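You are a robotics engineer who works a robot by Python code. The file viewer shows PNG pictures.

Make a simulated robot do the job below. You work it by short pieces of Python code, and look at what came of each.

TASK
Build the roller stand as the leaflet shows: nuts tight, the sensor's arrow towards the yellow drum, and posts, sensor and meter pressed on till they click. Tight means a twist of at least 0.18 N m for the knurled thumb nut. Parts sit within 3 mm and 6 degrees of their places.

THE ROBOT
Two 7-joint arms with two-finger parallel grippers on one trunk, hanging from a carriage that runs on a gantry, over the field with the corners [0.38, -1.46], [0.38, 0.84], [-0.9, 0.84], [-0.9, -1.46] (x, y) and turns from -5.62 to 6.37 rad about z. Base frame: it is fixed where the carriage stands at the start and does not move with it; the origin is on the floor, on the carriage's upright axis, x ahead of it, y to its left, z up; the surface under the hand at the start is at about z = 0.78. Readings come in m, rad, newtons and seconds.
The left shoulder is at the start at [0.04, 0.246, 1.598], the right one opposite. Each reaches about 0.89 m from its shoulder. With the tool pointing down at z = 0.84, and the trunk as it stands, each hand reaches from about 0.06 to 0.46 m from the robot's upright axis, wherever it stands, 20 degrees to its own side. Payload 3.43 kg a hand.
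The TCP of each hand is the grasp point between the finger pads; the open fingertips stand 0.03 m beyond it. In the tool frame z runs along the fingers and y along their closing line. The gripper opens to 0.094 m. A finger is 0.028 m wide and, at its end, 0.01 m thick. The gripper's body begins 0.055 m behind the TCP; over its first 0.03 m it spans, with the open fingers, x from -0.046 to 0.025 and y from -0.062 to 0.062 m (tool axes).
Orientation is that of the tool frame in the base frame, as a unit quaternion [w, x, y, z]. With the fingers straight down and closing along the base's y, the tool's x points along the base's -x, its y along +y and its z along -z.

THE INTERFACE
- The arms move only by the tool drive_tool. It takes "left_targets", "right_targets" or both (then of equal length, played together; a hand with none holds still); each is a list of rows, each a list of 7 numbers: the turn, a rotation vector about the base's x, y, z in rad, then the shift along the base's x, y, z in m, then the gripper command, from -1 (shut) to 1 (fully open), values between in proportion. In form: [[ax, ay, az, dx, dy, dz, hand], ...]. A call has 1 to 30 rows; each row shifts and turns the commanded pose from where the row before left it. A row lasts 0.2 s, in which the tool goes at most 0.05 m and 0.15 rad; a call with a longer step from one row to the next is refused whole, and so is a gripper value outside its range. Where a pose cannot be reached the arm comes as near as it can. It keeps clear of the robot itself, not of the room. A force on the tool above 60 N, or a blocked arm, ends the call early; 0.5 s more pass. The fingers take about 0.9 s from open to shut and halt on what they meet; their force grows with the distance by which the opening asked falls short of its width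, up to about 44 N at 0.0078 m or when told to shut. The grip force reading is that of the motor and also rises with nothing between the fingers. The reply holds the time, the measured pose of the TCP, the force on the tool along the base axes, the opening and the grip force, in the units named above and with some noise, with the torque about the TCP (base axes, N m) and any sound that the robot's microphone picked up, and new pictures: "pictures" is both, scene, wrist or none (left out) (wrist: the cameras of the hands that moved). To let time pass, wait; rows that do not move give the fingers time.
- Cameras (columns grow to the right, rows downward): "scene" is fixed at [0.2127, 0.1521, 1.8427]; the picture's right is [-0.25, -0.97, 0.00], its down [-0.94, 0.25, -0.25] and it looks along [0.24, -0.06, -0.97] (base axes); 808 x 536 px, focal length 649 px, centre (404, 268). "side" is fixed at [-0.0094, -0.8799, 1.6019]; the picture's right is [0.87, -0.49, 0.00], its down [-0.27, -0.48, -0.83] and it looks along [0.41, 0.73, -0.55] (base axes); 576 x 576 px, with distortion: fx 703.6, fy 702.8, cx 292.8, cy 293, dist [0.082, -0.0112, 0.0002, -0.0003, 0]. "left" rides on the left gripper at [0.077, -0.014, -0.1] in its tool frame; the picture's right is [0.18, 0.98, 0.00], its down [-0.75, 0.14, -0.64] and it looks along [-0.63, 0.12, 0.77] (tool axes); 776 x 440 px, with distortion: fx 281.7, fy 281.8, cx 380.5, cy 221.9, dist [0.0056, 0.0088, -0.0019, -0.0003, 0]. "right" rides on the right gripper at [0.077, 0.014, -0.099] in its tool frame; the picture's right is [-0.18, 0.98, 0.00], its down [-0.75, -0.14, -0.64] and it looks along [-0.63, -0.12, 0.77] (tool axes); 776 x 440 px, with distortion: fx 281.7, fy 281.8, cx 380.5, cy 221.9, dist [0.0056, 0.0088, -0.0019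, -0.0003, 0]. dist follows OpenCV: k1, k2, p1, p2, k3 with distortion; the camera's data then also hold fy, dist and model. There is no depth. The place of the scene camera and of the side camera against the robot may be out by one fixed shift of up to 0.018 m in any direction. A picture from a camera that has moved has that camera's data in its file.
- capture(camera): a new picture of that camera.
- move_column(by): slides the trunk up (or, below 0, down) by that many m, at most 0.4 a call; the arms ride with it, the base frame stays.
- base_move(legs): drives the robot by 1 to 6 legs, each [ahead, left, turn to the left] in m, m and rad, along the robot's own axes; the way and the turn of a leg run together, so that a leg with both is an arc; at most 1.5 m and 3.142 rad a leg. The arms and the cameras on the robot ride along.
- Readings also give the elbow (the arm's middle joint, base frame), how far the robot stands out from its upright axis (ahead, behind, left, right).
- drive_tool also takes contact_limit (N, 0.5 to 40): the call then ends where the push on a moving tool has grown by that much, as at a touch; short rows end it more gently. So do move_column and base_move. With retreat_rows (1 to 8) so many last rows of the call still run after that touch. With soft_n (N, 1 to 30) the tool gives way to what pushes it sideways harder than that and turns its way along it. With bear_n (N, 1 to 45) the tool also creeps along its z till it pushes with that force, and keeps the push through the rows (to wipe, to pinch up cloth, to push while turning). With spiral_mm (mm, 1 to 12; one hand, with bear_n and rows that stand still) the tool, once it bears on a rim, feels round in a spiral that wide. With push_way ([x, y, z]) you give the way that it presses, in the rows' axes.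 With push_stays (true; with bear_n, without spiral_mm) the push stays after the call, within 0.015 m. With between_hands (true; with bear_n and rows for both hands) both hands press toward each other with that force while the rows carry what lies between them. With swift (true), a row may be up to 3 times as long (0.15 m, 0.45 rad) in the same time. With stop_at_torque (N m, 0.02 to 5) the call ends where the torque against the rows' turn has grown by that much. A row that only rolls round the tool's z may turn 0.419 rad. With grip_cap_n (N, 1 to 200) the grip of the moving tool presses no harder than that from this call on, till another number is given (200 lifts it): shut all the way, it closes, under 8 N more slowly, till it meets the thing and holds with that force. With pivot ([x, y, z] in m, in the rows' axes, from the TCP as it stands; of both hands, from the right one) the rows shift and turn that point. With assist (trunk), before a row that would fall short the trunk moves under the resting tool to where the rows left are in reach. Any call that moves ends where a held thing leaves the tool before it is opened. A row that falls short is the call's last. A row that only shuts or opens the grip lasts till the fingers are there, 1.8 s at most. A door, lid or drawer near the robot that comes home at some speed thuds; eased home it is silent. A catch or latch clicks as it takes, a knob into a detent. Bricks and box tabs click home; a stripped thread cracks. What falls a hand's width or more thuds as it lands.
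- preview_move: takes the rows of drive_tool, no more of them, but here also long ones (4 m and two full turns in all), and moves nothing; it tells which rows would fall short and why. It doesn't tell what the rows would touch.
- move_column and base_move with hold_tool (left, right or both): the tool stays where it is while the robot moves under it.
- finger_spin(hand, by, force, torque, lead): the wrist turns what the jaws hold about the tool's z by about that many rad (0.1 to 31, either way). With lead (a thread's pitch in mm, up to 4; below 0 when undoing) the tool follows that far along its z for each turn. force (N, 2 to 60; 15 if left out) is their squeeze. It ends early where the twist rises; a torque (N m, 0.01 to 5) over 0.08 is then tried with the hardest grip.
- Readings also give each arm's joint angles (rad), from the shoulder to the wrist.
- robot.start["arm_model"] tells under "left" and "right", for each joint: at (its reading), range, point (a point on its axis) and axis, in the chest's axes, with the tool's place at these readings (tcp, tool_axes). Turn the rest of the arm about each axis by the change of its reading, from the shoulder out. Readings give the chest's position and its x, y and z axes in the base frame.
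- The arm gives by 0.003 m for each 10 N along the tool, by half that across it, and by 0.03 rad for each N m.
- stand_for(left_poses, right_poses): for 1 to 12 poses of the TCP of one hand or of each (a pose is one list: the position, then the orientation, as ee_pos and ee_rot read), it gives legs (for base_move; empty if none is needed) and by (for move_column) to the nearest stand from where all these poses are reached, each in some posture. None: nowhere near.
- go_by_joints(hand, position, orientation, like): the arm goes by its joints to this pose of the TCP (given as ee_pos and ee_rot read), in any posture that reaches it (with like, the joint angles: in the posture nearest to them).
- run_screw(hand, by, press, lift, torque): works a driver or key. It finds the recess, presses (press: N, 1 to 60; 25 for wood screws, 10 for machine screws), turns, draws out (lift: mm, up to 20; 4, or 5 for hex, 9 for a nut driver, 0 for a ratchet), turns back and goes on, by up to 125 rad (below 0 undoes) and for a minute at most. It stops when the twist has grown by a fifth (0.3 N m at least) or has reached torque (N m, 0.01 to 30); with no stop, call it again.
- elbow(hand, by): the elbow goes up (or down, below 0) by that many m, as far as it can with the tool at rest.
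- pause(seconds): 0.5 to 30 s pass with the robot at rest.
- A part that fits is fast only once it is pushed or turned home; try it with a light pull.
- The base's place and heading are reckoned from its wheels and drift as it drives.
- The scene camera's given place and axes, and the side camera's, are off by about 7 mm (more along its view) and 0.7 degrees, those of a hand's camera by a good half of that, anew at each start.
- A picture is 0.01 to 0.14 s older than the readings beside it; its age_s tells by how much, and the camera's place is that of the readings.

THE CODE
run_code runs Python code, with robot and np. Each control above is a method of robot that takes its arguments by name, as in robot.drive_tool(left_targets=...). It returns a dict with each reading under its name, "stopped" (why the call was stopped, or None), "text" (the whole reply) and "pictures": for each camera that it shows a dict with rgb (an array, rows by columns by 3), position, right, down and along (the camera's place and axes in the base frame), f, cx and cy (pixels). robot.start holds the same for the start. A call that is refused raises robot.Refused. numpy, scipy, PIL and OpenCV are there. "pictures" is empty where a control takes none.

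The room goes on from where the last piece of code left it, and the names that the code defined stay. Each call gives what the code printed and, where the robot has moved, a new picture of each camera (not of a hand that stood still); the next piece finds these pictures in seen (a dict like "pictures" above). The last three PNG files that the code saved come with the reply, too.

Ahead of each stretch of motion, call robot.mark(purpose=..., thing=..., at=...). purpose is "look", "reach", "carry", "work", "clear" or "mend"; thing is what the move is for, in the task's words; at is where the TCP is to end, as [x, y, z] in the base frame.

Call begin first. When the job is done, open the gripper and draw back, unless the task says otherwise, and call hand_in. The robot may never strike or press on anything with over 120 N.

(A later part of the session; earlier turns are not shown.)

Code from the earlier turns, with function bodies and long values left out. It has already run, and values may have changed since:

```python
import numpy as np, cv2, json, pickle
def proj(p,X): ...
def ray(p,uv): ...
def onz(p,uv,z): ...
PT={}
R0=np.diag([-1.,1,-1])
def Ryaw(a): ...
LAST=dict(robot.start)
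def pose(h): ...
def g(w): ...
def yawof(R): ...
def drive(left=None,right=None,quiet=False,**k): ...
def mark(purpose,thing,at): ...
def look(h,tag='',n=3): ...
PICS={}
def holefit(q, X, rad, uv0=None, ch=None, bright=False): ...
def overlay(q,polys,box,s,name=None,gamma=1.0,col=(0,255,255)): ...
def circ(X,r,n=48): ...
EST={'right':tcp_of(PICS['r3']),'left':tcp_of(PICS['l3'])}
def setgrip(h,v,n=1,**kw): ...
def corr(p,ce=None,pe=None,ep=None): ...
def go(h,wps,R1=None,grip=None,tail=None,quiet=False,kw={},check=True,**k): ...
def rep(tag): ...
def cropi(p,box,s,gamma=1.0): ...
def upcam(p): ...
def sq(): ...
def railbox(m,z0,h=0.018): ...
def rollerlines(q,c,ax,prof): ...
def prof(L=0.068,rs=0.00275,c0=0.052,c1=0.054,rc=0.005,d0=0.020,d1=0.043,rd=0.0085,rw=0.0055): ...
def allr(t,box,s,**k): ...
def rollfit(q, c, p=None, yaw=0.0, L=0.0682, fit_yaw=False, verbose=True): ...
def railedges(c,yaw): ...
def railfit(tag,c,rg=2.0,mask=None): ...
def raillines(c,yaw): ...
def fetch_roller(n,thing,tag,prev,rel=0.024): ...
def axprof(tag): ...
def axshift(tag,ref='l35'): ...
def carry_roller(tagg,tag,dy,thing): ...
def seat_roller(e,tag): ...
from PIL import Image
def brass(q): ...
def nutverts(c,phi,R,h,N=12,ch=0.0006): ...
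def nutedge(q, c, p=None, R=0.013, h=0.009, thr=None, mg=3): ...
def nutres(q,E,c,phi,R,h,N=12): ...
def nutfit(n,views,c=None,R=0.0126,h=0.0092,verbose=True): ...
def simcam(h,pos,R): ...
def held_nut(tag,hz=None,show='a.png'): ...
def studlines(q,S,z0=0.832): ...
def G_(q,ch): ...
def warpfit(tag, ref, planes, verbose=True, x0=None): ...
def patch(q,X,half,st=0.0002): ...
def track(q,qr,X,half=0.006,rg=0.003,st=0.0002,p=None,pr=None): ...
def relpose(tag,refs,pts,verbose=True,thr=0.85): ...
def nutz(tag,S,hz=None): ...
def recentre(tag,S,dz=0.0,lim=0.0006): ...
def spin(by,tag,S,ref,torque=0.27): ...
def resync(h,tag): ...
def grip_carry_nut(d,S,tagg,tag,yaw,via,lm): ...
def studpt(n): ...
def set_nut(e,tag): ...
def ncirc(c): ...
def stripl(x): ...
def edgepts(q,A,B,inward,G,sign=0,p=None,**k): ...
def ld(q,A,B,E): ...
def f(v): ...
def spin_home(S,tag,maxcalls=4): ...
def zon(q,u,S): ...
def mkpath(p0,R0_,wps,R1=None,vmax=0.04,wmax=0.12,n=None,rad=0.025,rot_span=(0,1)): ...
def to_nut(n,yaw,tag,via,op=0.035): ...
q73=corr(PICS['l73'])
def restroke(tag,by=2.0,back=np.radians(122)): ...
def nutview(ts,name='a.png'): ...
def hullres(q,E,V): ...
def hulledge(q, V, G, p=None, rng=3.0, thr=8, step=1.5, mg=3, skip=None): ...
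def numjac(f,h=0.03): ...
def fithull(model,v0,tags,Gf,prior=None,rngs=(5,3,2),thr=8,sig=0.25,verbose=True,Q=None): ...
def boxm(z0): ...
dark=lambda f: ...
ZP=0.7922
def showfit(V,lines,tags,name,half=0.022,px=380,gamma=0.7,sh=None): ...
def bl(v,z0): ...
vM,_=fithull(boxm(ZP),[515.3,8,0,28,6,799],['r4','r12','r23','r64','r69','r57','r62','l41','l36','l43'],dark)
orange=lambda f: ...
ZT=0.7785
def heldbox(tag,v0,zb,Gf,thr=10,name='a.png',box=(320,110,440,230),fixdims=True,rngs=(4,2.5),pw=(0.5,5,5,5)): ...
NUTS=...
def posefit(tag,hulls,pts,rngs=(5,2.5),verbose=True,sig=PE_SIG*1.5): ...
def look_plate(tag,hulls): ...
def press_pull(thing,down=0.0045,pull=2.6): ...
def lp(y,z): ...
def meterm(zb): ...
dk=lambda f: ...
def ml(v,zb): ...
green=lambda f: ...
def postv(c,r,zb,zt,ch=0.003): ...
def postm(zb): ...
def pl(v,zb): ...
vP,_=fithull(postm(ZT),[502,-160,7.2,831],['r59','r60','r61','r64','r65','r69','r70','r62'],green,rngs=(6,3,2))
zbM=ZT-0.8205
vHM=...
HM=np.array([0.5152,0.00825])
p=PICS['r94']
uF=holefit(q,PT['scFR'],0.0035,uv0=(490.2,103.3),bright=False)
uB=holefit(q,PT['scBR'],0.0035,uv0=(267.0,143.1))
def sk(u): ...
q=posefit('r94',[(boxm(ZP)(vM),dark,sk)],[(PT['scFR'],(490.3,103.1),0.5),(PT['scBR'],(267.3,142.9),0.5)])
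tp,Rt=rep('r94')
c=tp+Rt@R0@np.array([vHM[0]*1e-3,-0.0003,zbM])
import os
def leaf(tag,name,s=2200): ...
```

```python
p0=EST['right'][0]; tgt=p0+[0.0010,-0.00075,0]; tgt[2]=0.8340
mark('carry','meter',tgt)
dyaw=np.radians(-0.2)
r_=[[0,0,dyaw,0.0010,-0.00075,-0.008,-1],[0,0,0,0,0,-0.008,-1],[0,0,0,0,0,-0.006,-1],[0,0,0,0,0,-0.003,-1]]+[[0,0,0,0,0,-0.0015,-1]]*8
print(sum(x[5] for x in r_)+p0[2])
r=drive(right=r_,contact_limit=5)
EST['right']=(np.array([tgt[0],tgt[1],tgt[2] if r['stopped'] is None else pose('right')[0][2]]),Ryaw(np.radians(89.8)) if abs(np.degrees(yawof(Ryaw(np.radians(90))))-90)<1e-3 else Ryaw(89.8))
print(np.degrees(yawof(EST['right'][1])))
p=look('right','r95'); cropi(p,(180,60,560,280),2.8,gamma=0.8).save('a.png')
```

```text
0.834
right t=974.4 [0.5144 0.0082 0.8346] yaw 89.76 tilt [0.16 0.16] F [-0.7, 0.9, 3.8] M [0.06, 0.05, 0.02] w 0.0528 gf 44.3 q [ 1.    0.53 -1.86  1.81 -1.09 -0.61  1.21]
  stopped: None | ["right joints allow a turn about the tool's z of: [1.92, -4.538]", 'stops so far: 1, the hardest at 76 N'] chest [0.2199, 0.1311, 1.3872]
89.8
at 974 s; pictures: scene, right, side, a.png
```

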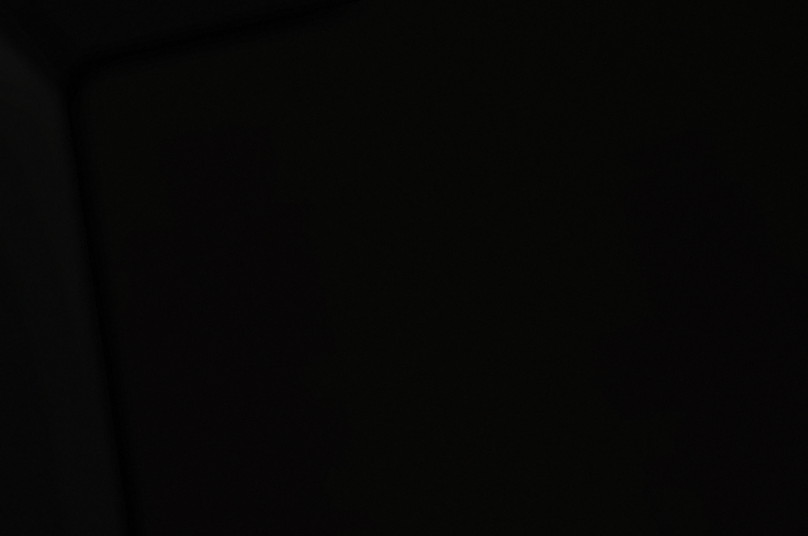

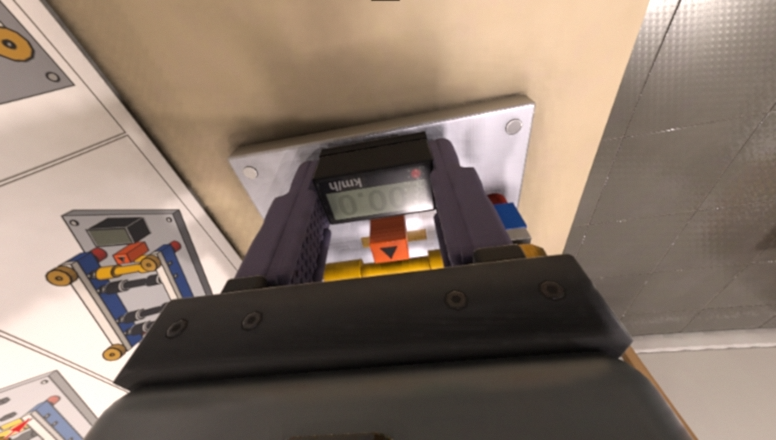

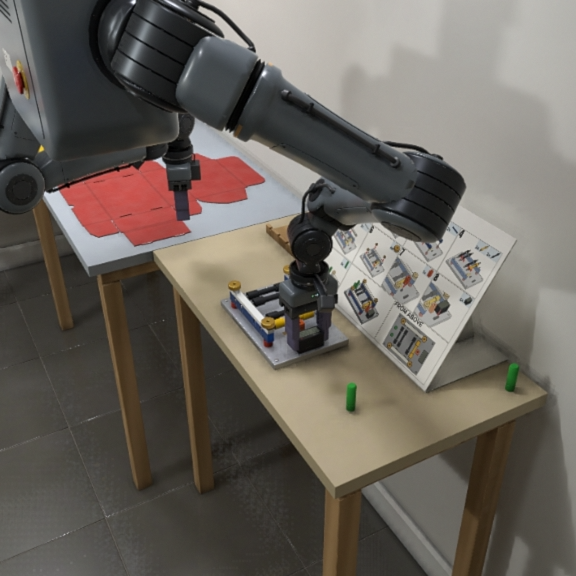

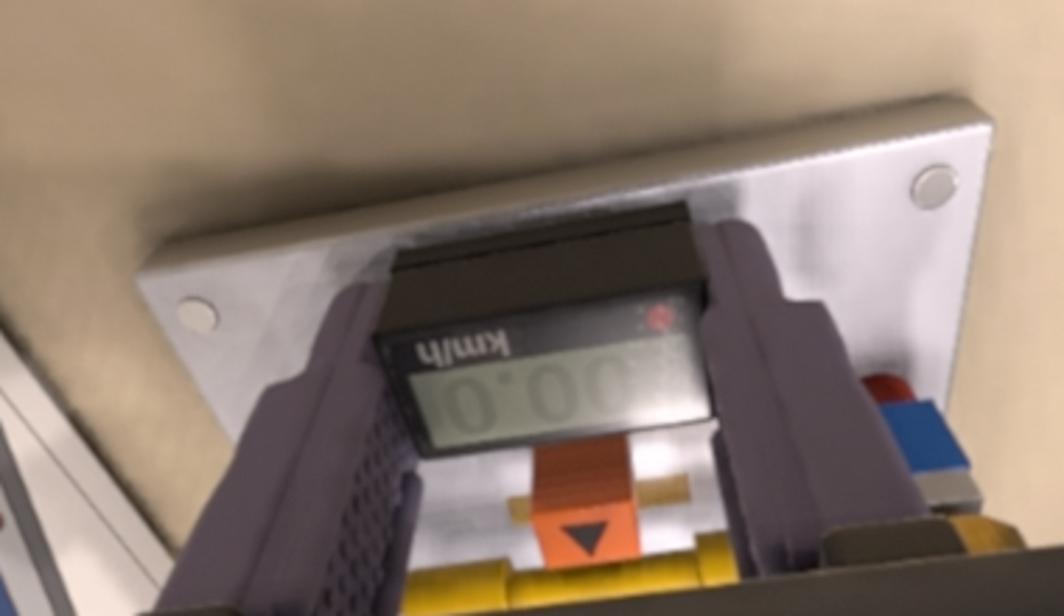

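```python
mark('work','meter',EST['right'][0]-[0,0,0.001])
r=drive(right=[[0,0,0,0,0,-0.0015,-1]]*3+[[0,0,0,0,0,0,-1]]*3)
EST['right']=(EST['right'][0]-[0,0,0.0045],EST['right'][1]); print(r['text'])
```

```text
right t=975.7 [0.5147 0.0089 0.8341] yaw 89.76 tilt [0.08 0.24] F [-3.1, -0.2, 15.5] M [-0.03, 0.05, -0.02] w 0.0528 gf 44.2 q [ 1.    0.52 -1.86  1.81 -1.09 -0.61  1.21]
  stopped: None | ['left_mean force: [0.03, -0.05, -0.41]', 'right_mean force: [-3.17, 1.21, 15.59]', "right joints allow a turn about the tool's z of: [2.094, -4.538]", 'heard: snap', 'stops so far: 1, the hardest at 76 N'] chest [0.2198, 0.1308, 1.3872]
clock: 975.7
left_ee_pos: [0.4506, 0.4494, 0.9113]
left_ee_rot: [0.001, 0.17, 0.985, -0.002]
left_wrist_force: [-0.1, -0.2, 0.0]
left_mean force: [0.03, -0.05, -0.41]
left_moment: [0.0, 0.02, 0.02]
left_width: 0.0217
left_gripper_force: 0.0
left_joint angles: [-0.559, -0.134, 0.246, 2.269, 0.161, -1.702, -0.78]
left_elbow: [0.1067, 0.3399, 1.0845]
right_ee_pos: [0.5147, 0.0089, 0.8341]
right_ee_rot: [-0.001, -0.706, 0.709, 0.002]
right_wrist_force: [-3.1, -0.2, 15.5]
right_mean force: [-3.17, 1.21, 15.59]
right_moment: [-0.03, 0.05, -0.02]
right_width: 0.0528
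right_gripper_force: 44.2
right_joint angles: [1.0, 0.525, -1.864, 1.808, -1.091, -0.606, 1.208]
right_elbow: [0.5124, -0.2601, 1.213]
right joints allow a turn about the tool's z of: [2.094, -4.538]
trunk travel left (down, up): [-0.54, 0.241]
robot x, y, heading: [0.2201, 0.1304, -0.001]
stands out: [0.404, 0.186, 0.373, 0.463]
chest position: [0.2198, 0.1308, 1.3872]
chest axes: [[1.0, 0.0, 0.0], [0.0, 1.0, -0.0001], [0.0, 0.0001, 1.0]]
heard: snap
stops so far: 1, the hardest at 76 N
at 976 s; pictures: scene, side
```

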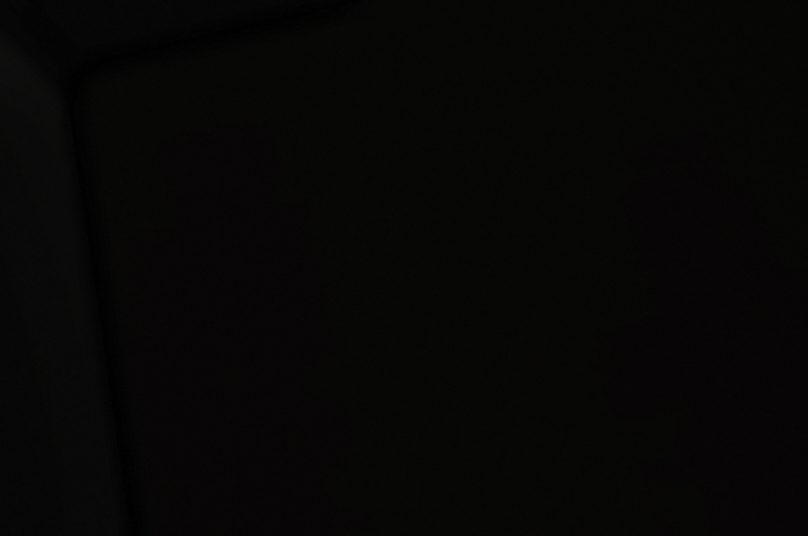

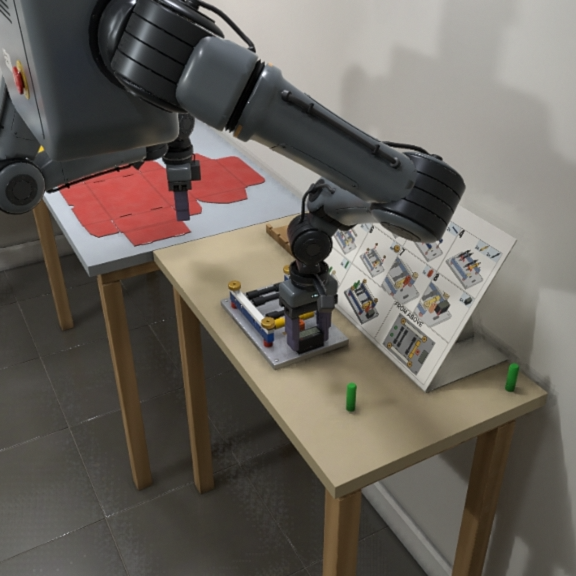

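```python
mark('work','meter',EST['right'][0]+[0,0,0.0055])
r=drive(right=[[0,0,0,0,0,0.004,-1],[0,0,0,0,0,0.0027,-1]]+[[0,0,0,0,0,0,-1]]*4)
EST['right']=(EST['right'][0]+[0,0,0.0067],EST['right'][1]); print(EST['right'][0])
print(vP)
```

```text
right t=977.0 [0.5147 0.0089 0.8341] yaw 89.76 tilt [0.16 0.16] F [2.7, 3.0, -5.6] M [0.01, 0.02, 0.02] w 0.0528 gf 43.9 q [ 1.    0.53 -1.86  1.81 -1.09 -0.61  1.21]
  stopped: None | ['left_mean force: [-0.28, -0.12, 0.13]', 'right_mean force: [1.79, 2.27, -5.72]', "right joints allow a turn about the tool's z of: [1.92, -4.538]", 'stops so far: 1, the hardest at 76 N'] chest [0.22, 0.1313, 1.3871]
[0.5159     0.00727087 0.8362    ]
[ 502.05650789 -159.98412278    7.67479536  831.19450424]
at 977 s; pictures: scene, side
```

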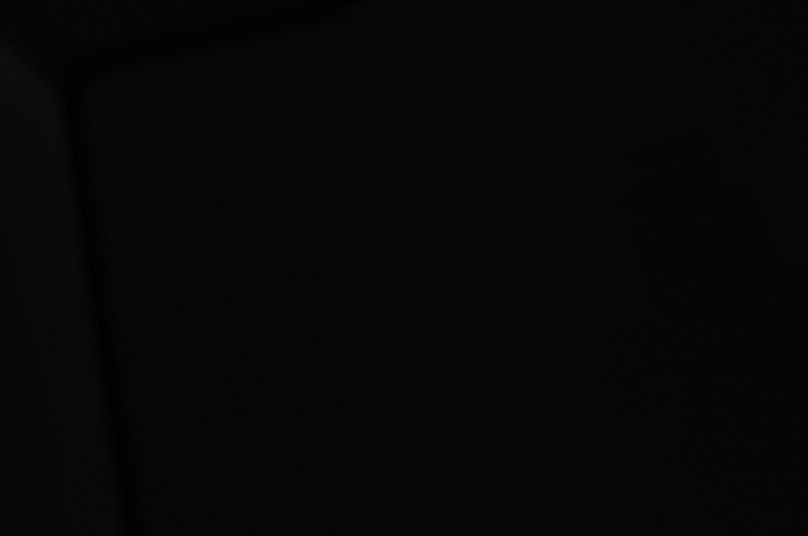

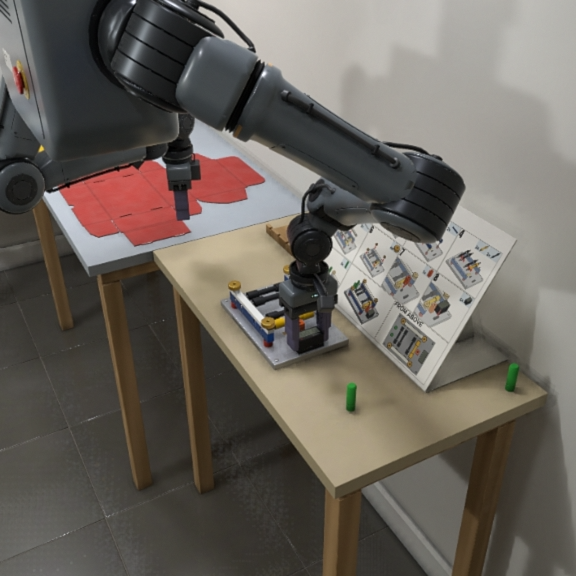

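```python
P2=np.array([0.770,-0.2525,0.805]); vis=[]
for t,p in PICS.items():
    if p['cam'] in('scene',) and t not in('sc0','sc1'): continue
    q=corr(p); d=(P2-q['position'])@q['along']
    if d<0.05: continue
    u=proj(q,P2)[0]; H,W=p['rgb'].shape[:2]
    if 8<u[0]<W-8 and 8<u[1]<H-8:
        c=p['rgb'][int(u[1])-4:int(u[1])+5,int(u[0])-4:int(u[0])+5].reshape(-1,3).astype(float); gr=(c[:,1]-c[:,0]).max()
        if gr>20: vis.append(t); print(t,u.round(),round(d,2),round(gr),q['position'].round(2), 'pe' in p)
```

```text
r1 [359. 267.] 0.56 98 [ 0.36 -0.13  1.17] True
sc1 [549.  60.] 1.16 94 [0.21 0.15 1.85] False
sd1 [512. 378.] 1.22 79 [-0.01 -0.89  1.61] False
r2 [357. 267.] 0.55 91 [ 0.36 -0.13  1.17] True
r0 [398. 212.] 0.48 89 [ 0.47 -0.23  1.18] True
sc0 [549.  60.] 1.16 89 [0.21 0.15 1.85] False
sd0 [512. 378.] 1.22 72 [-0.01 -0.89  1.61] False
sd3 [512. 378.] 1.22 67 [-0.01 -0.89  1.61] False
sd4 [512. 378.] 1.22 66 [-0.01 -0.89  1.61] False
sd18 [512. 378.] 1.22 78 [-0.01 -0.89  1.61] False
sd36 [512. 378.] 1.22 69 [-0.01 -0.89  1.61] False
sd44 [512. 378.] 1.22 69 [-0.01 -0.89  1.61] False
sd53 [512. 378.] 1.22 68 [-0.01 -0.89  1.61] False
sd60 [512. 378.] 1.22 79 [-0.01 -0.89  1.61] False
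sd64 [512. 378.] 1.22 66 [-0.01 -0.89  1.61] False
sd80 [512. 378.] 1.22 79 [-0.01 -0.89  1.61] False
sd90 [512. 378.] 1.22 79 [-0.01 -0.89  1.61] False
sd91 [512. 378.] 1.22 79 [-0.01 -0.89  1.61] False
at 977 s; pictures: none, as the robot has not moved
```

```python
tags=['r0','r1','r2','sc0','sd91']
vP2,sh=fithull(postm(ZT),[770,-252.5,7.6,831.2],tags,green,prior=lambda v:np.array([(v[2]-7.6)*5,(v[3]-831.2)*5]),sig=1.0)
showfit(postm(ZT)(vP2),pl(vP2,ZT),tags,'a.png',half=0.04,px=260)
LE=[np.array([[0.636+0.577*(z-0.783),-0.193,z] for z in (0.783,1.04)])]
WL=[np.array([[0.82,-0.33,ZT],[0.82,0.3,ZT]])]
overlay(corr(PICS['r0']),LE+WL,(200,60,560,300),3,'b.png',gamma=0.8,col=(255,0,255))
overlay(corr(PICS['sd91']),LE+WL,(330,180,576,480),3.2,'c.png',gamma=0.8,col=(255,0,255))
```

```text
[ 772.73 -251.16    6.82  831.16] [('r0', 48, [-0.6, 0.3], 0.2), ('r1', 32, [0.4, -0.3], 0.13), ('r2', 32, [0.5, -0.1], 0.14), ('sc0', 42, [-0.9, -0.5], 0.18), ('sd91', 54, [0.1, 1.5], 0.16)]
at 977 s; pictures: a.png, b.png, c.png
```

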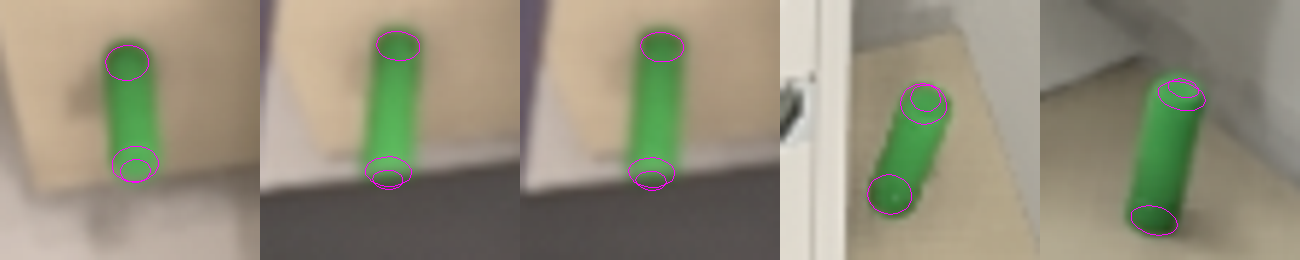

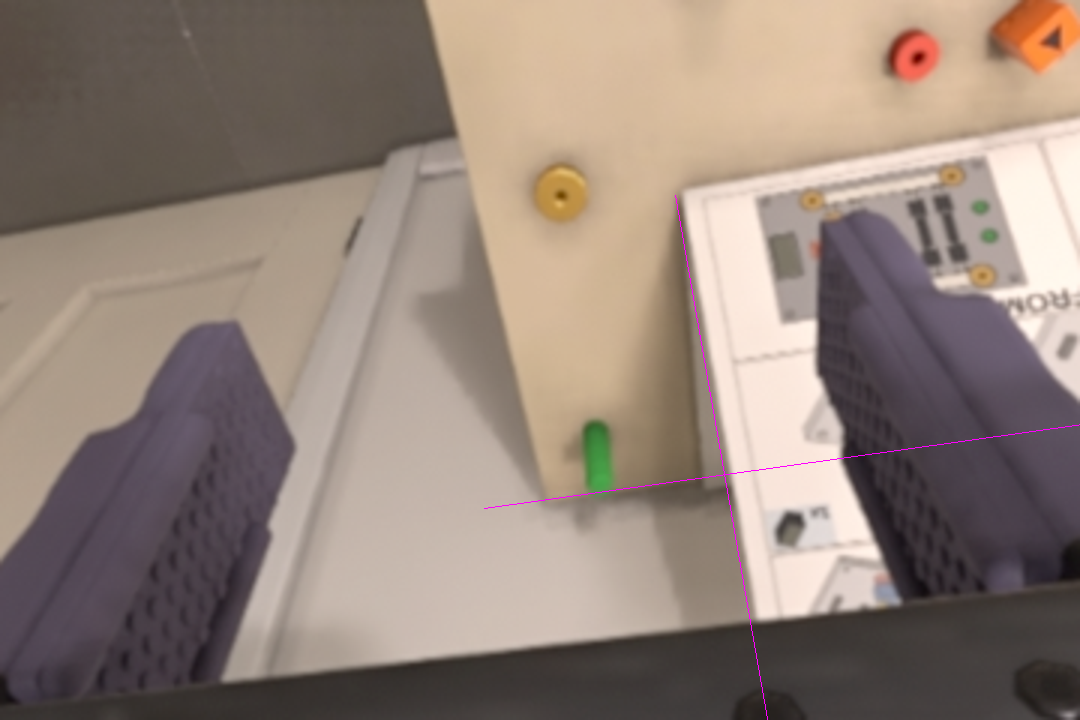

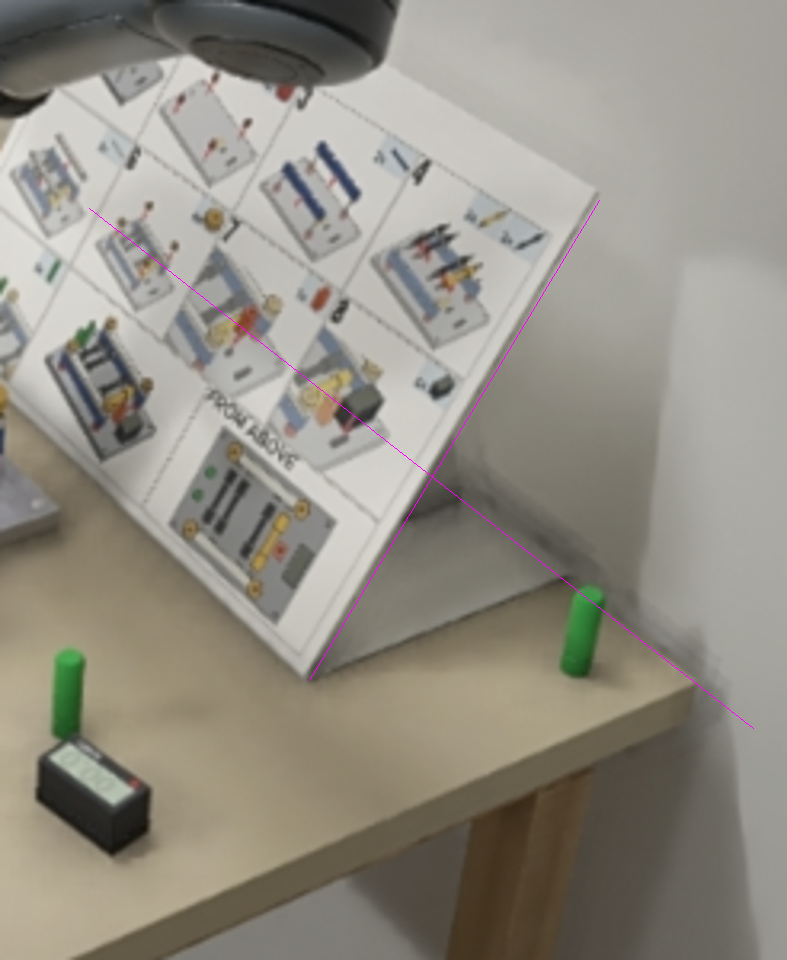

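```python
q=corr(PICS['r0'])
for u in [(430/3+200,143/3+60),(452/3+200,138/3+60),(390/3+200,152/3+60),(200/3+200,205/3+60)]: print(onz(q,u,0).round(3))
s=look('side','sd95'); q=corr(s)
overlay(q,[np.array([[x,-0.5,0],[x,0.5,0]]) for x in(0.80,0.83,0.86,0.89)],(330,440,500,576),5,'a.png',gamma=0.7,col=(255,0,255))
tp,Rt=pose('right')
def tb(x0,x1,y0,y1,z): return np.array([tp+Rt@np.array([a,b,z]) for a,b in[(x0,y0),(x1,y0),(x1,y1),(x0,y1),(x0,y0)]])
overlay(q,[tb(-0.046,0.025,-0.062,0.062,-0.055),tb(-0.046,0.025,-0.062,0.062,-0.085),[tp+Rt@np.array([0.077,0.014,-0.099])]]+[np.array([tp,tp+[0,0,0.3]])]+[[tp+[0,0,z]] for z in(0.1,0.15,0.2,0.25)],(240,160,400,370),5,'b.png',gamma=0.6,col=(255,0,255))
l=look('left','l95'); 
q=dict(q73); q['rgb']=l['rgb']
overlay(q,[tb(-0.046,0.025,-0.062,0.062,-0.055),tb(-0.046,0.025,-0.062,0.062,-0.085),[tp+Rt@np.array([0.077,0.014,-0.099])]],(0,60,300,380),3,'c.png',gamma=0.7,col=(255,0,255))
print(robot.start['arm_model']['right'])
```

```text
[ 0.825 -0.45   0.   ]
[ 0.824 -0.419  0.   ]
[ 0.827 -0.507  0.   ]
[ 0.849 -0.796  0.   ]
{'at': [0.33912, -0.00297, -0.00419, 1.29207, -0.01012, -1.63118, 0.01501], 'range': [[-1.15192, 2.96706], [-0.40143, 2.56563], [-2.56563, 2.56563], [0.03491, 2.51327], [-1.46608, 1.46608], [-2.00713, 2.00713], [-3.00197, 3.00197]], 'point': [[0.04, -0.1732, 0.0], [0.04, -0.2462, 0.0], [0.0738, -0.2459, -0.0958], [0.1822, -0.2451, -0.3091], [0.4666, -0.2436, -0.3232], [0.5446, -0.2425, -0.3185], [0.5446, -0.2424, -0.3735]], 'axis': [[0.0, -1.0, 0.0], [-0.9431, 0.0, -0.3326], [0.3326, 0.0029, -0.9431], [0.0049, -1.0, -0.0013], [0.0603, 0.0016, -0.9982], [0.015, -0.9999, -0.0007], [0.0, 0.0007, -1.0]], 'slides': [False, False, False, False, False, False, False], 'tcp': [0.5446, -0.2423, -0.5085], 'tool_axes': [[-1.0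, 0.0001, 0.0], [0.0001, 1.0, 0.0007], [0.0, 0.0007, -1.0]]}
at 977 s; pictures: a.png, b.png, c.png
```

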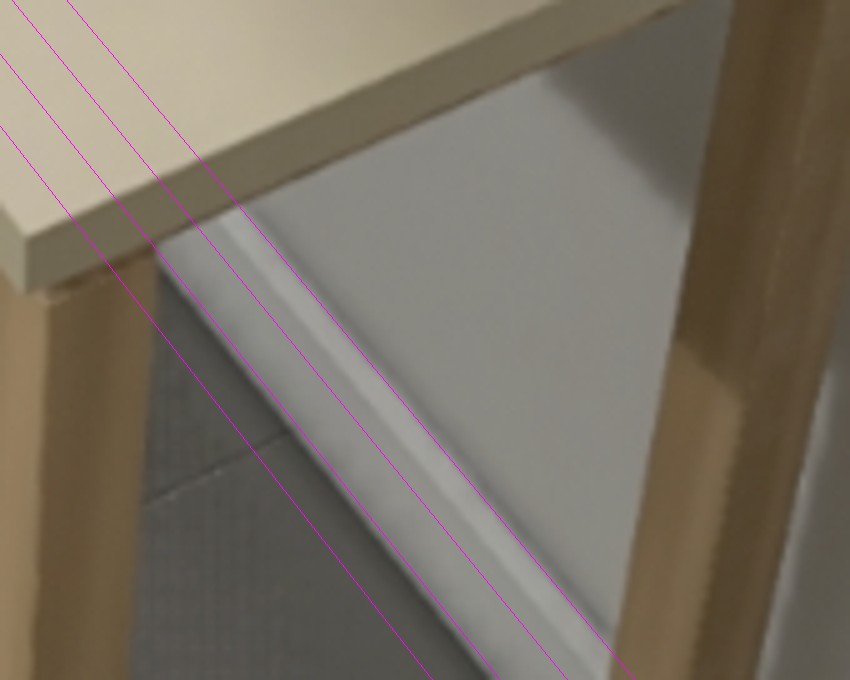

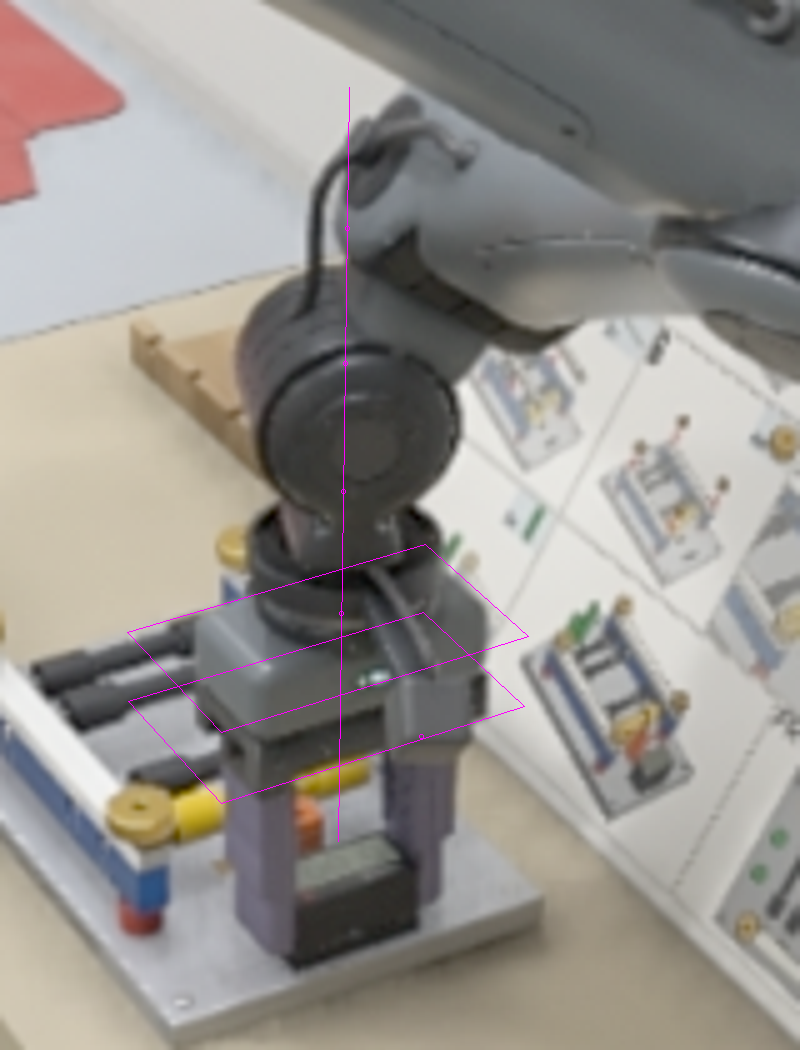

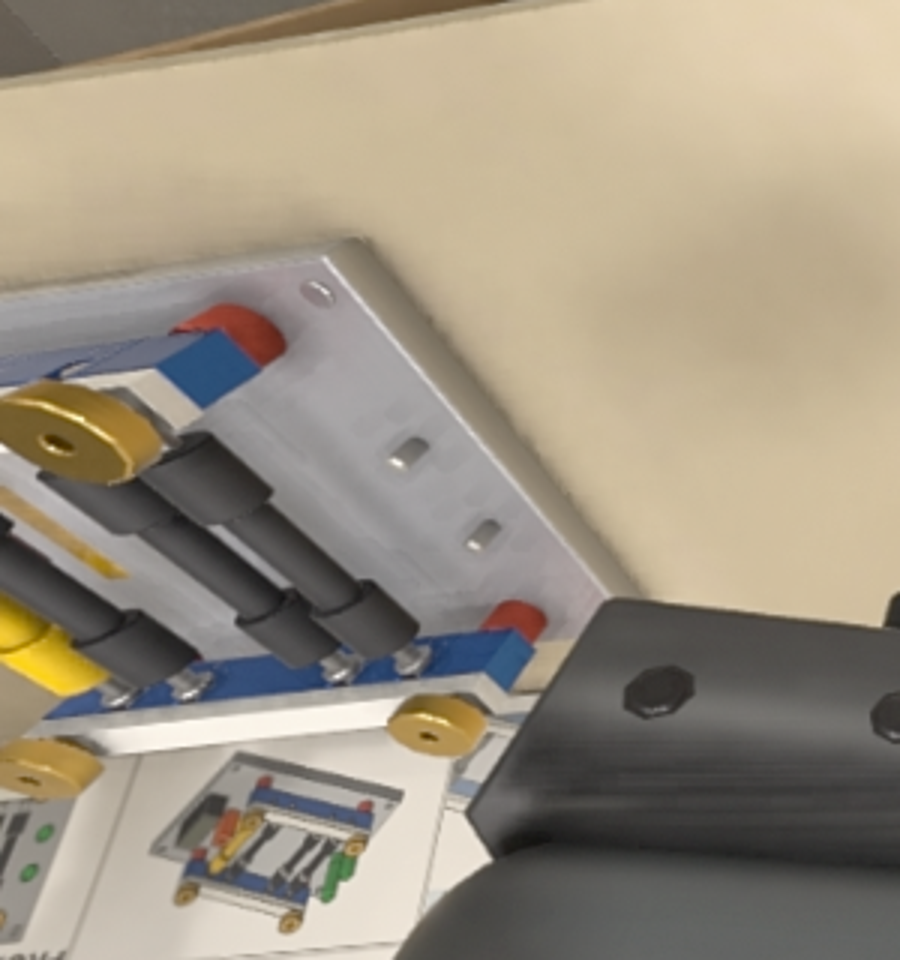

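```python
p0=EST['right'][0].copy(); mark('clear','meter',[0.5155,0.004,0.868])
r=drive(right=[[0,0,0,-0.0005,0.001,-0.0018,g(0.064)],[0,0,0,0,0,0,g(0.064)],[0,0,0,0,0,0,g(0.064)]])
EST['right']=(p0+[-0.0005,0.001,-0.0018],EST['right'][1])
print(EST['right'][0], pose('right')[0])
if LAST['right_width']>0.058:
    P1=np.array([vP[0]*1e-3,vP[1]*1e-3,0.876])
    mark('reach','post',[P1[0],P1[1],0.843])
    r=go('right',[[0.5153,0.004,0.872],[0.505,-0.12,0.884],P1],Ryaw(np.radians(90)) if abs(np.degrees(yawof(Ryaw(np.radians(90))))-90)<1e-3 else Ryaw(90),grip=g(0.040),grip_at=0.45)
    p=look('right','r96'); rep('r96')
    overlay(corr(p),pl(vP,ZT),(300,60,480,230),5,'a.png',gamma=0.8,col=(255,0,255))
```

```text
right t=977.9 [0.5144 0.0085 0.8339] yaw 89.76 tilt [0.16 0.16] F [-0.5, 0.2, -0.8] M [-0.02, 0.0, -0.01] w 0.0635 gf 0.1 q [ 1.    0.53 -1.86  1.81 -1.09 -0.61  1.21]
  stopped: None | ['left_mean force: [0.06, 0.4, -0.01]', 'right_mean force: [0.16, -0.08, 0.24]', "right joints allow a turn about the tool's z of: [1.92, -4.538]", 'stops so far: 1, the hardest at 76 N'] chest [0.2199, 0.1308, 1.3871]
[0.5154     0.00827087 0.8344    ] [0.5144 0.0085 0.8339]
right t=980.1 [ 0.5011 -0.1609  0.876 ] yaw 90.24 tilt [0.16 0.16] F [-0.2, 0.4, 0.6] M [0.01, 0.01, -0.01] w 0.0397 gf 0.0 q [ 1.06  1.07 -1.87  2.05 -0.96 -0.54  0.84]
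  stopped: None | ["right joints allow a turn about the tool's z of: [2.094, -4.014]", 'stops so far: 1, the hardest at 76 N'] chest [0.2197, 0.1313, 1.3862]
r96 tcp [ 0.5008 -0.1595  0.8758] - cmd [-1.2  0.5 -0.2] yaw 90.32 tilt [0.12 0.1 ]
at 980 s; pictures: scene, right, side, a.png
```

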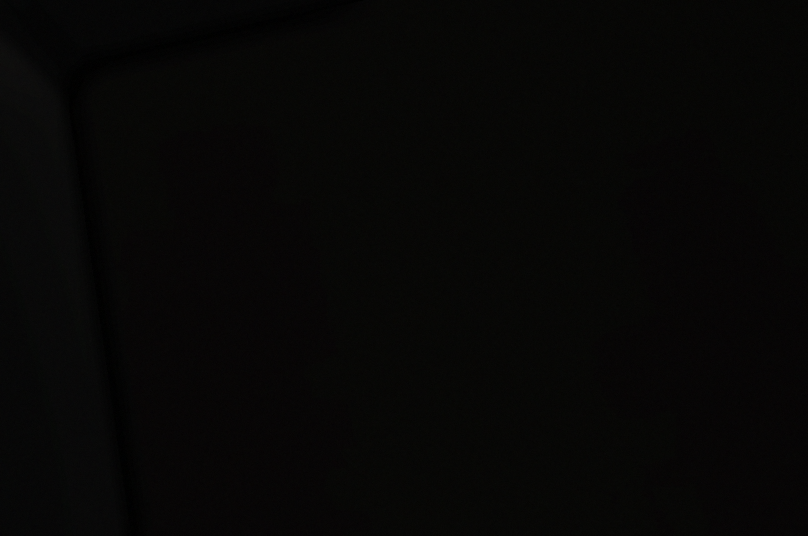

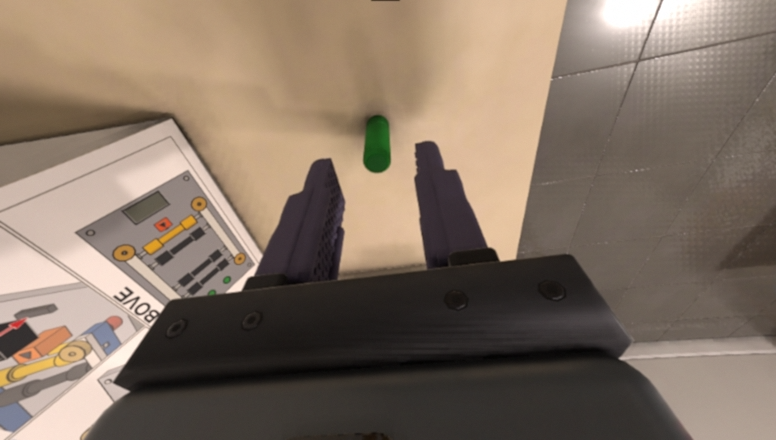

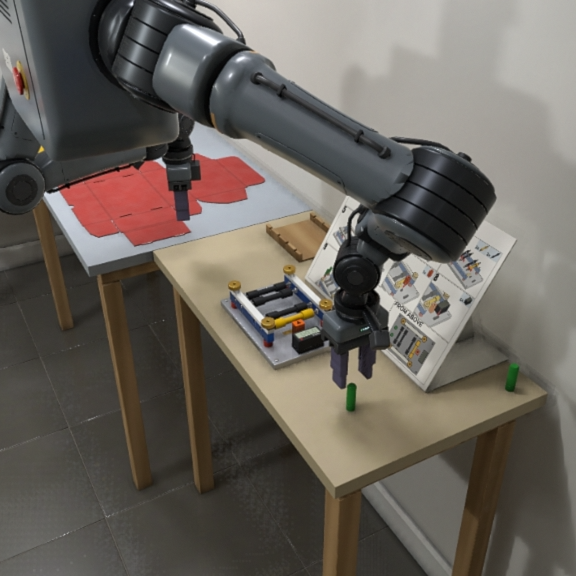

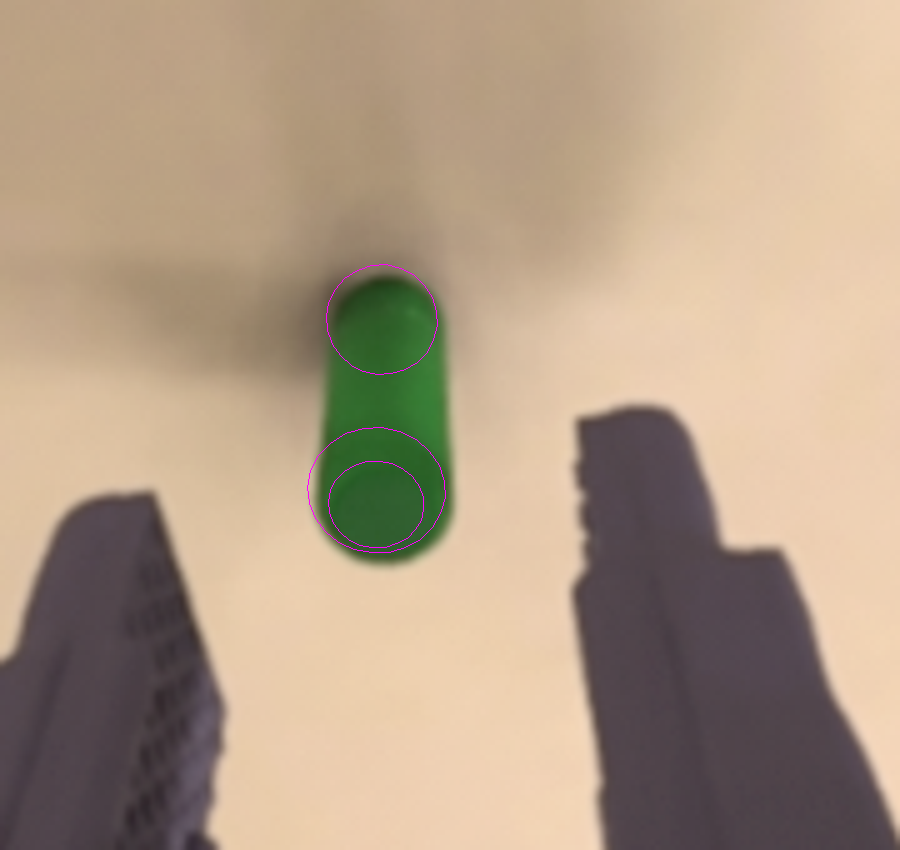

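```python
p=PICS['r96']; qu=upcam(p); zt=0.8759
vv,_=fithull(postm(ZT-zt),[1.0,0,7.5,(0.831-zt)*1e3],['r96'],green,prior=lambda v:np.array([(v[2]-7.5)*0.3]),sig=0.01,Q={'r96':qu},rngs=(6,4,2.5))
print('height',vv[3]+(zt-ZT)*1e3)
# finger outline: near face lies at upcam x=-0.014
def onx(q,u,x): d=ray(q,u); return q['position']+d*(x-q['position'][0])/d[0]
for u in[(578,418),(660,407),(690,440),(720,548),(780,552),(830,700)]:
    print(u,(onx(qu,(300+u[0]/5,60+u[1]/5),-0.014)*1e3).round(1))
overlay(qu,pl(vv,ZT-zt),(340,100,420,190),9,'a.png',gamma=0.8,col=(255,0,255))
```

```text
[  1.14  -0.77   7.31 -45.32] [('r96', 66, [-0.0, -0.0], 0.08)]
height 52.08216280597593
(578, 418) [-14.   20.9 -29.1]
(660, 407) [-14.   28.4 -28.5]
(690, 440) [-14.  30. -21.]
(720, 548) [-14.   29.5  -2.3]
(780, 552) [-14.   33.7  -0.3]
(830, 700) [-14.   33.2  19. ]
at 980 s; pictures: a.png
```

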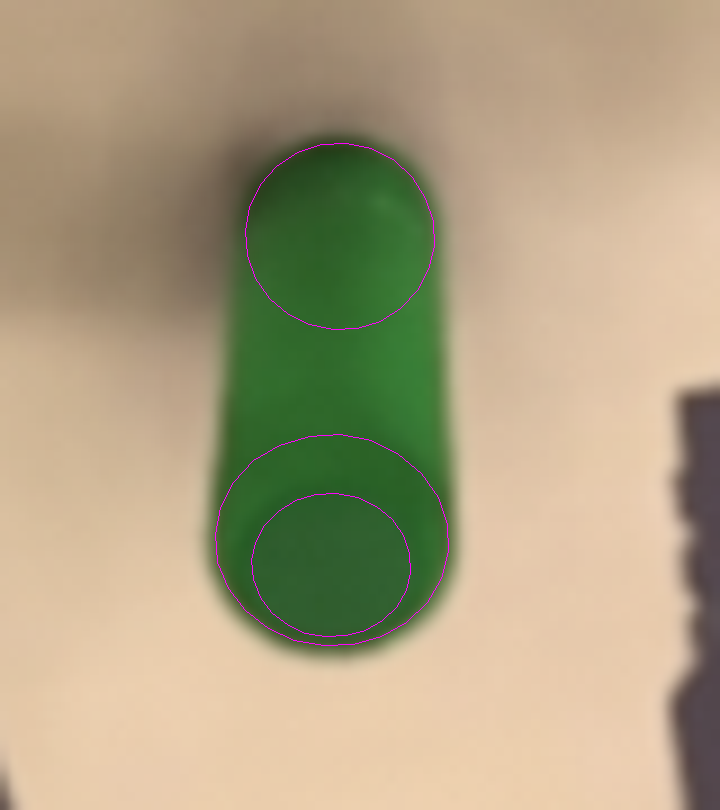

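```python
Rz=EST['right'][1]@R0.T
tgt=EST['right'][0]+Rz@np.array([vv[0]*1e-3,vv[1]*1e-3+0.0003,0]); tgt[2]=0.837
mark('reach','post',tgt)
r=go('right',[tgt+[0,0,0.02],tgt],grip=g(0.026),vmax=0.016)
r=setgrip('right',-1)
p=look('right','r97'); qu=upcam(p); zb1=ZT-pose('right')[0][2]
vH1,_=fithull(postm(zb1),[0,-0.3,7.4,(zb1+0.0523)*1e3],['r97'],green,prior=lambda v:np.array([(v[2]-7.4)*0.5,(v[3]-(zb1+0.0523)*1e3)*1]),sig=0.01,Q={'r97':qu},rngs=(4,2.5))
overlay(qu,pl(vH1,zb1),(330,100,430,230),7,'a.png',gamma=0.7,col=(255,0,255)); print(zb1)
```

```text
right t=981.3 [ 0.5023 -0.1586  0.8377] yaw 90.24 tilt [0.16 0.16] F [0.4, 0.4, 0.0] M [-0.04, 0.03, 0.0] w 0.0257 gf 0.0 q [ 1.01  1.01 -1.92  1.94 -0.85 -0.54  0.77]
  stopped: None | ["right joints allow a turn about the tool's z of: [2.269, -4.014]", 'stops so far: 1, the hardest at 76 N'] chest [0.2197, 0.1313, 1.3866]
right t=982.3 [ 0.5022 -0.1586  0.8377] yaw 90.24 tilt [0.16 0.16] F [1.1, -0.2, -0.6] M [-0.01, 0.02, 0.0] w 0.0145 gf 44.4 q [ 1.01  1.01 -1.92  1.94 -0.85 -0.55  0.77]
  stopped: None | ['left_mean force: [-0.24, 0.14, 0.05]', 'right_mean force: [-0.31, 0.24, 0.23]', "right joints allow a turn about the tool's z of: [2.269, -4.014]", 'stops so far: 1, the hardest at 76 N'] chest [0.2197, 0.1313, 1.3866]
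[ 0.11 -0.54  7.56 -7.09] [('r97', 23, [0.0, -0.0], 0.13)]
-0.05920000000000003
at 982 s; pictures: scene, right, side, a.png
```

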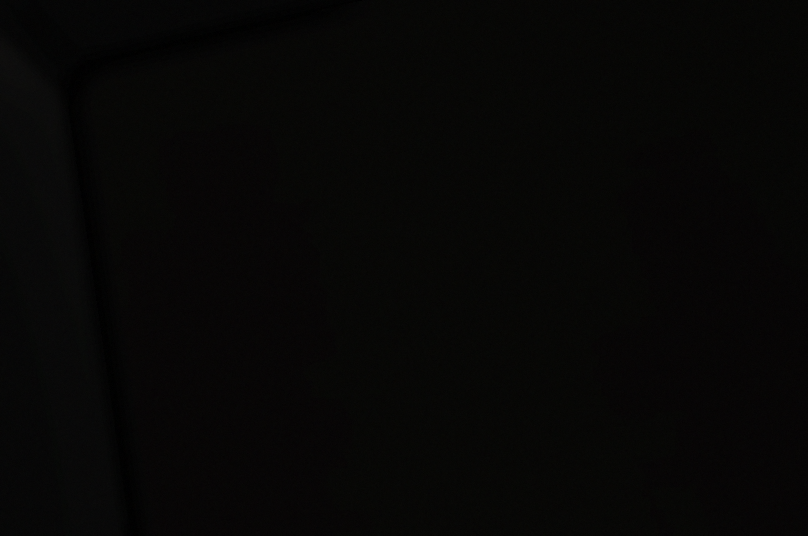

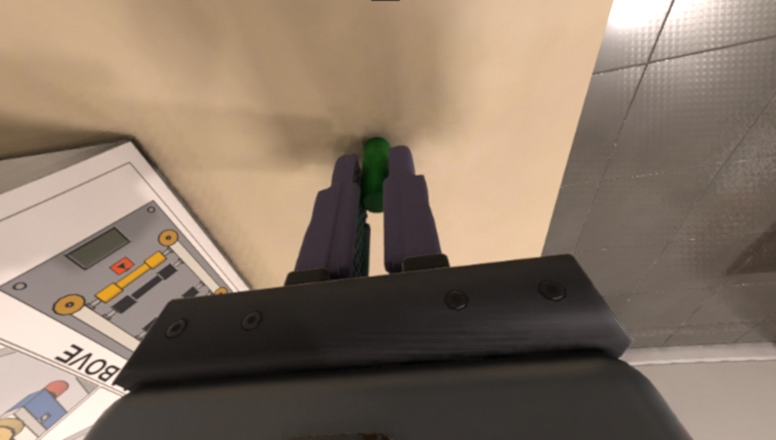

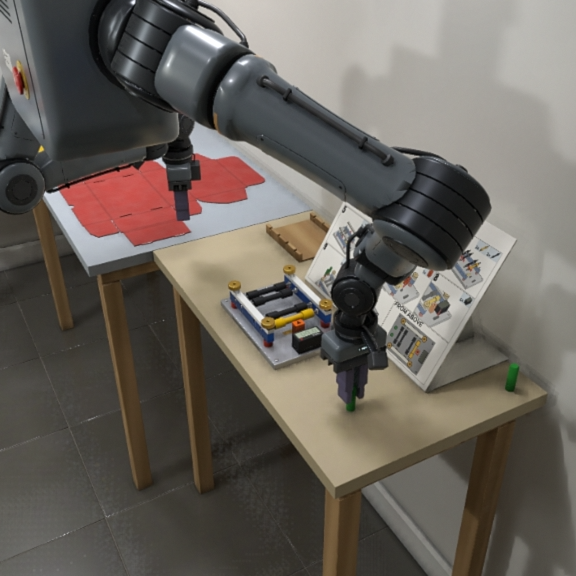

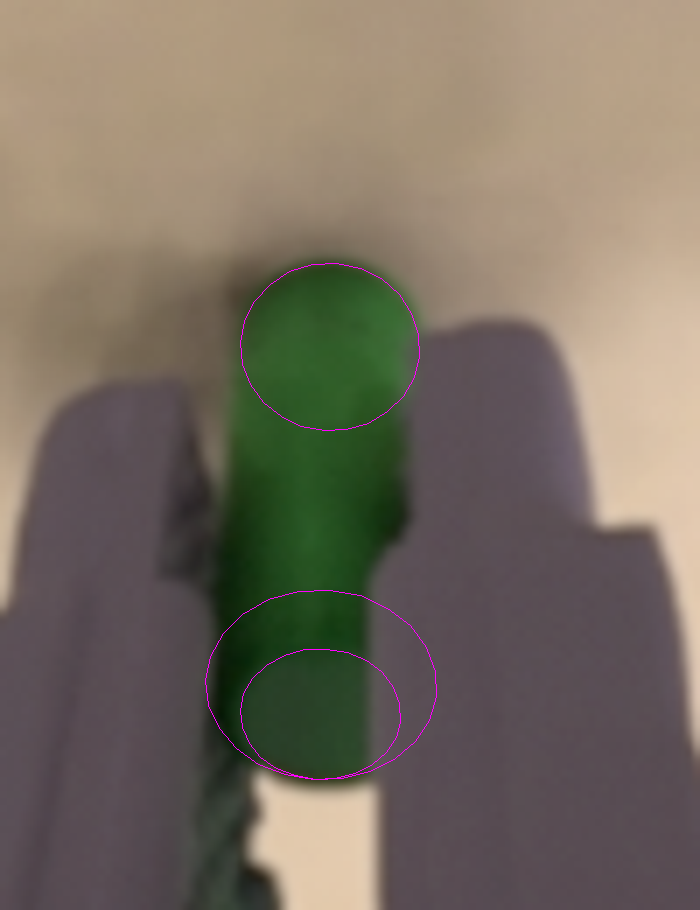

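```python
PF=PT['pFb'].copy(); PB=PT['pBb'].copy(); print(PF,PB,PT['pFt'],PT['pBt'])
p0=EST['right'][0]; hov=np.array([PF[0]+0.0006,PF[1]-0.0003,0.893])
mark('carry','post',[PF[0],PF[1],ZP-zb1])
r=go('right',[p0+[0,0,0.03],[0.501,-0.09,0.912],[hov[0],0.19,0.912],hov],vmax=0.042)
p=look('right','r98'); l=look('left','l98'); rep('r98')
q=corr(p); pins=[circ(PF,0.003),circ(PB,0.003),circ([*PF[:2],0.803],0.003),circ([*PB[:2],0.803],0.003)]
overlay(q,pins+[circ(PT['scFL'],0.0035),circ(PT['scBL'],0.0035)]+[circ(NUTS[n],0.0027) for n in('FL','BL')],(220,50,520,210),3.6,'a.png',gamma=0.8,col=(255,0,255))
ql=dict(q73); ql['rgb']=l['rgb']; tp,Rt=pose('right')
overlay(ql,pins+[circ(tp+[0,0,zb1],0.0075)],(40,170,200,290),6,'b.png',gamma=0.8,col=(255,0,255))
```

```text
[0.49719782 0.21016827 0.79234048] [0.533148   0.21011451 0.79229736] [0.49719846 0.21016732 0.80383828] [0.53315062 0.2101142  0.80384116]
right t=986.2 [0.4957 0.2102 0.8926] yaw 90.24 tilt [0.16 0.16] F [0.2, -0.1, 0.0] M [-0.01, 0.05, 0.01] w 0.0145 gf 43.9 q [ 1.22 -0.12 -1.98  1.59 -1.21 -0.36  1.71]
  stopped: None | ["right joints allow a turn about the tool's z of: [1.396, -5.061]", 'stops so far: 1, the hardest at 76 N'] chest [0.219, 0.1311, 1.3873]
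r98 tcp [0.4957 0.21   0.8911] - cmd [-2.1  0.2 -1.9] yaw 90.32 tilt [0.04 0.18]
at 986 s; pictures: scene, right, side, a.png, b.png
```

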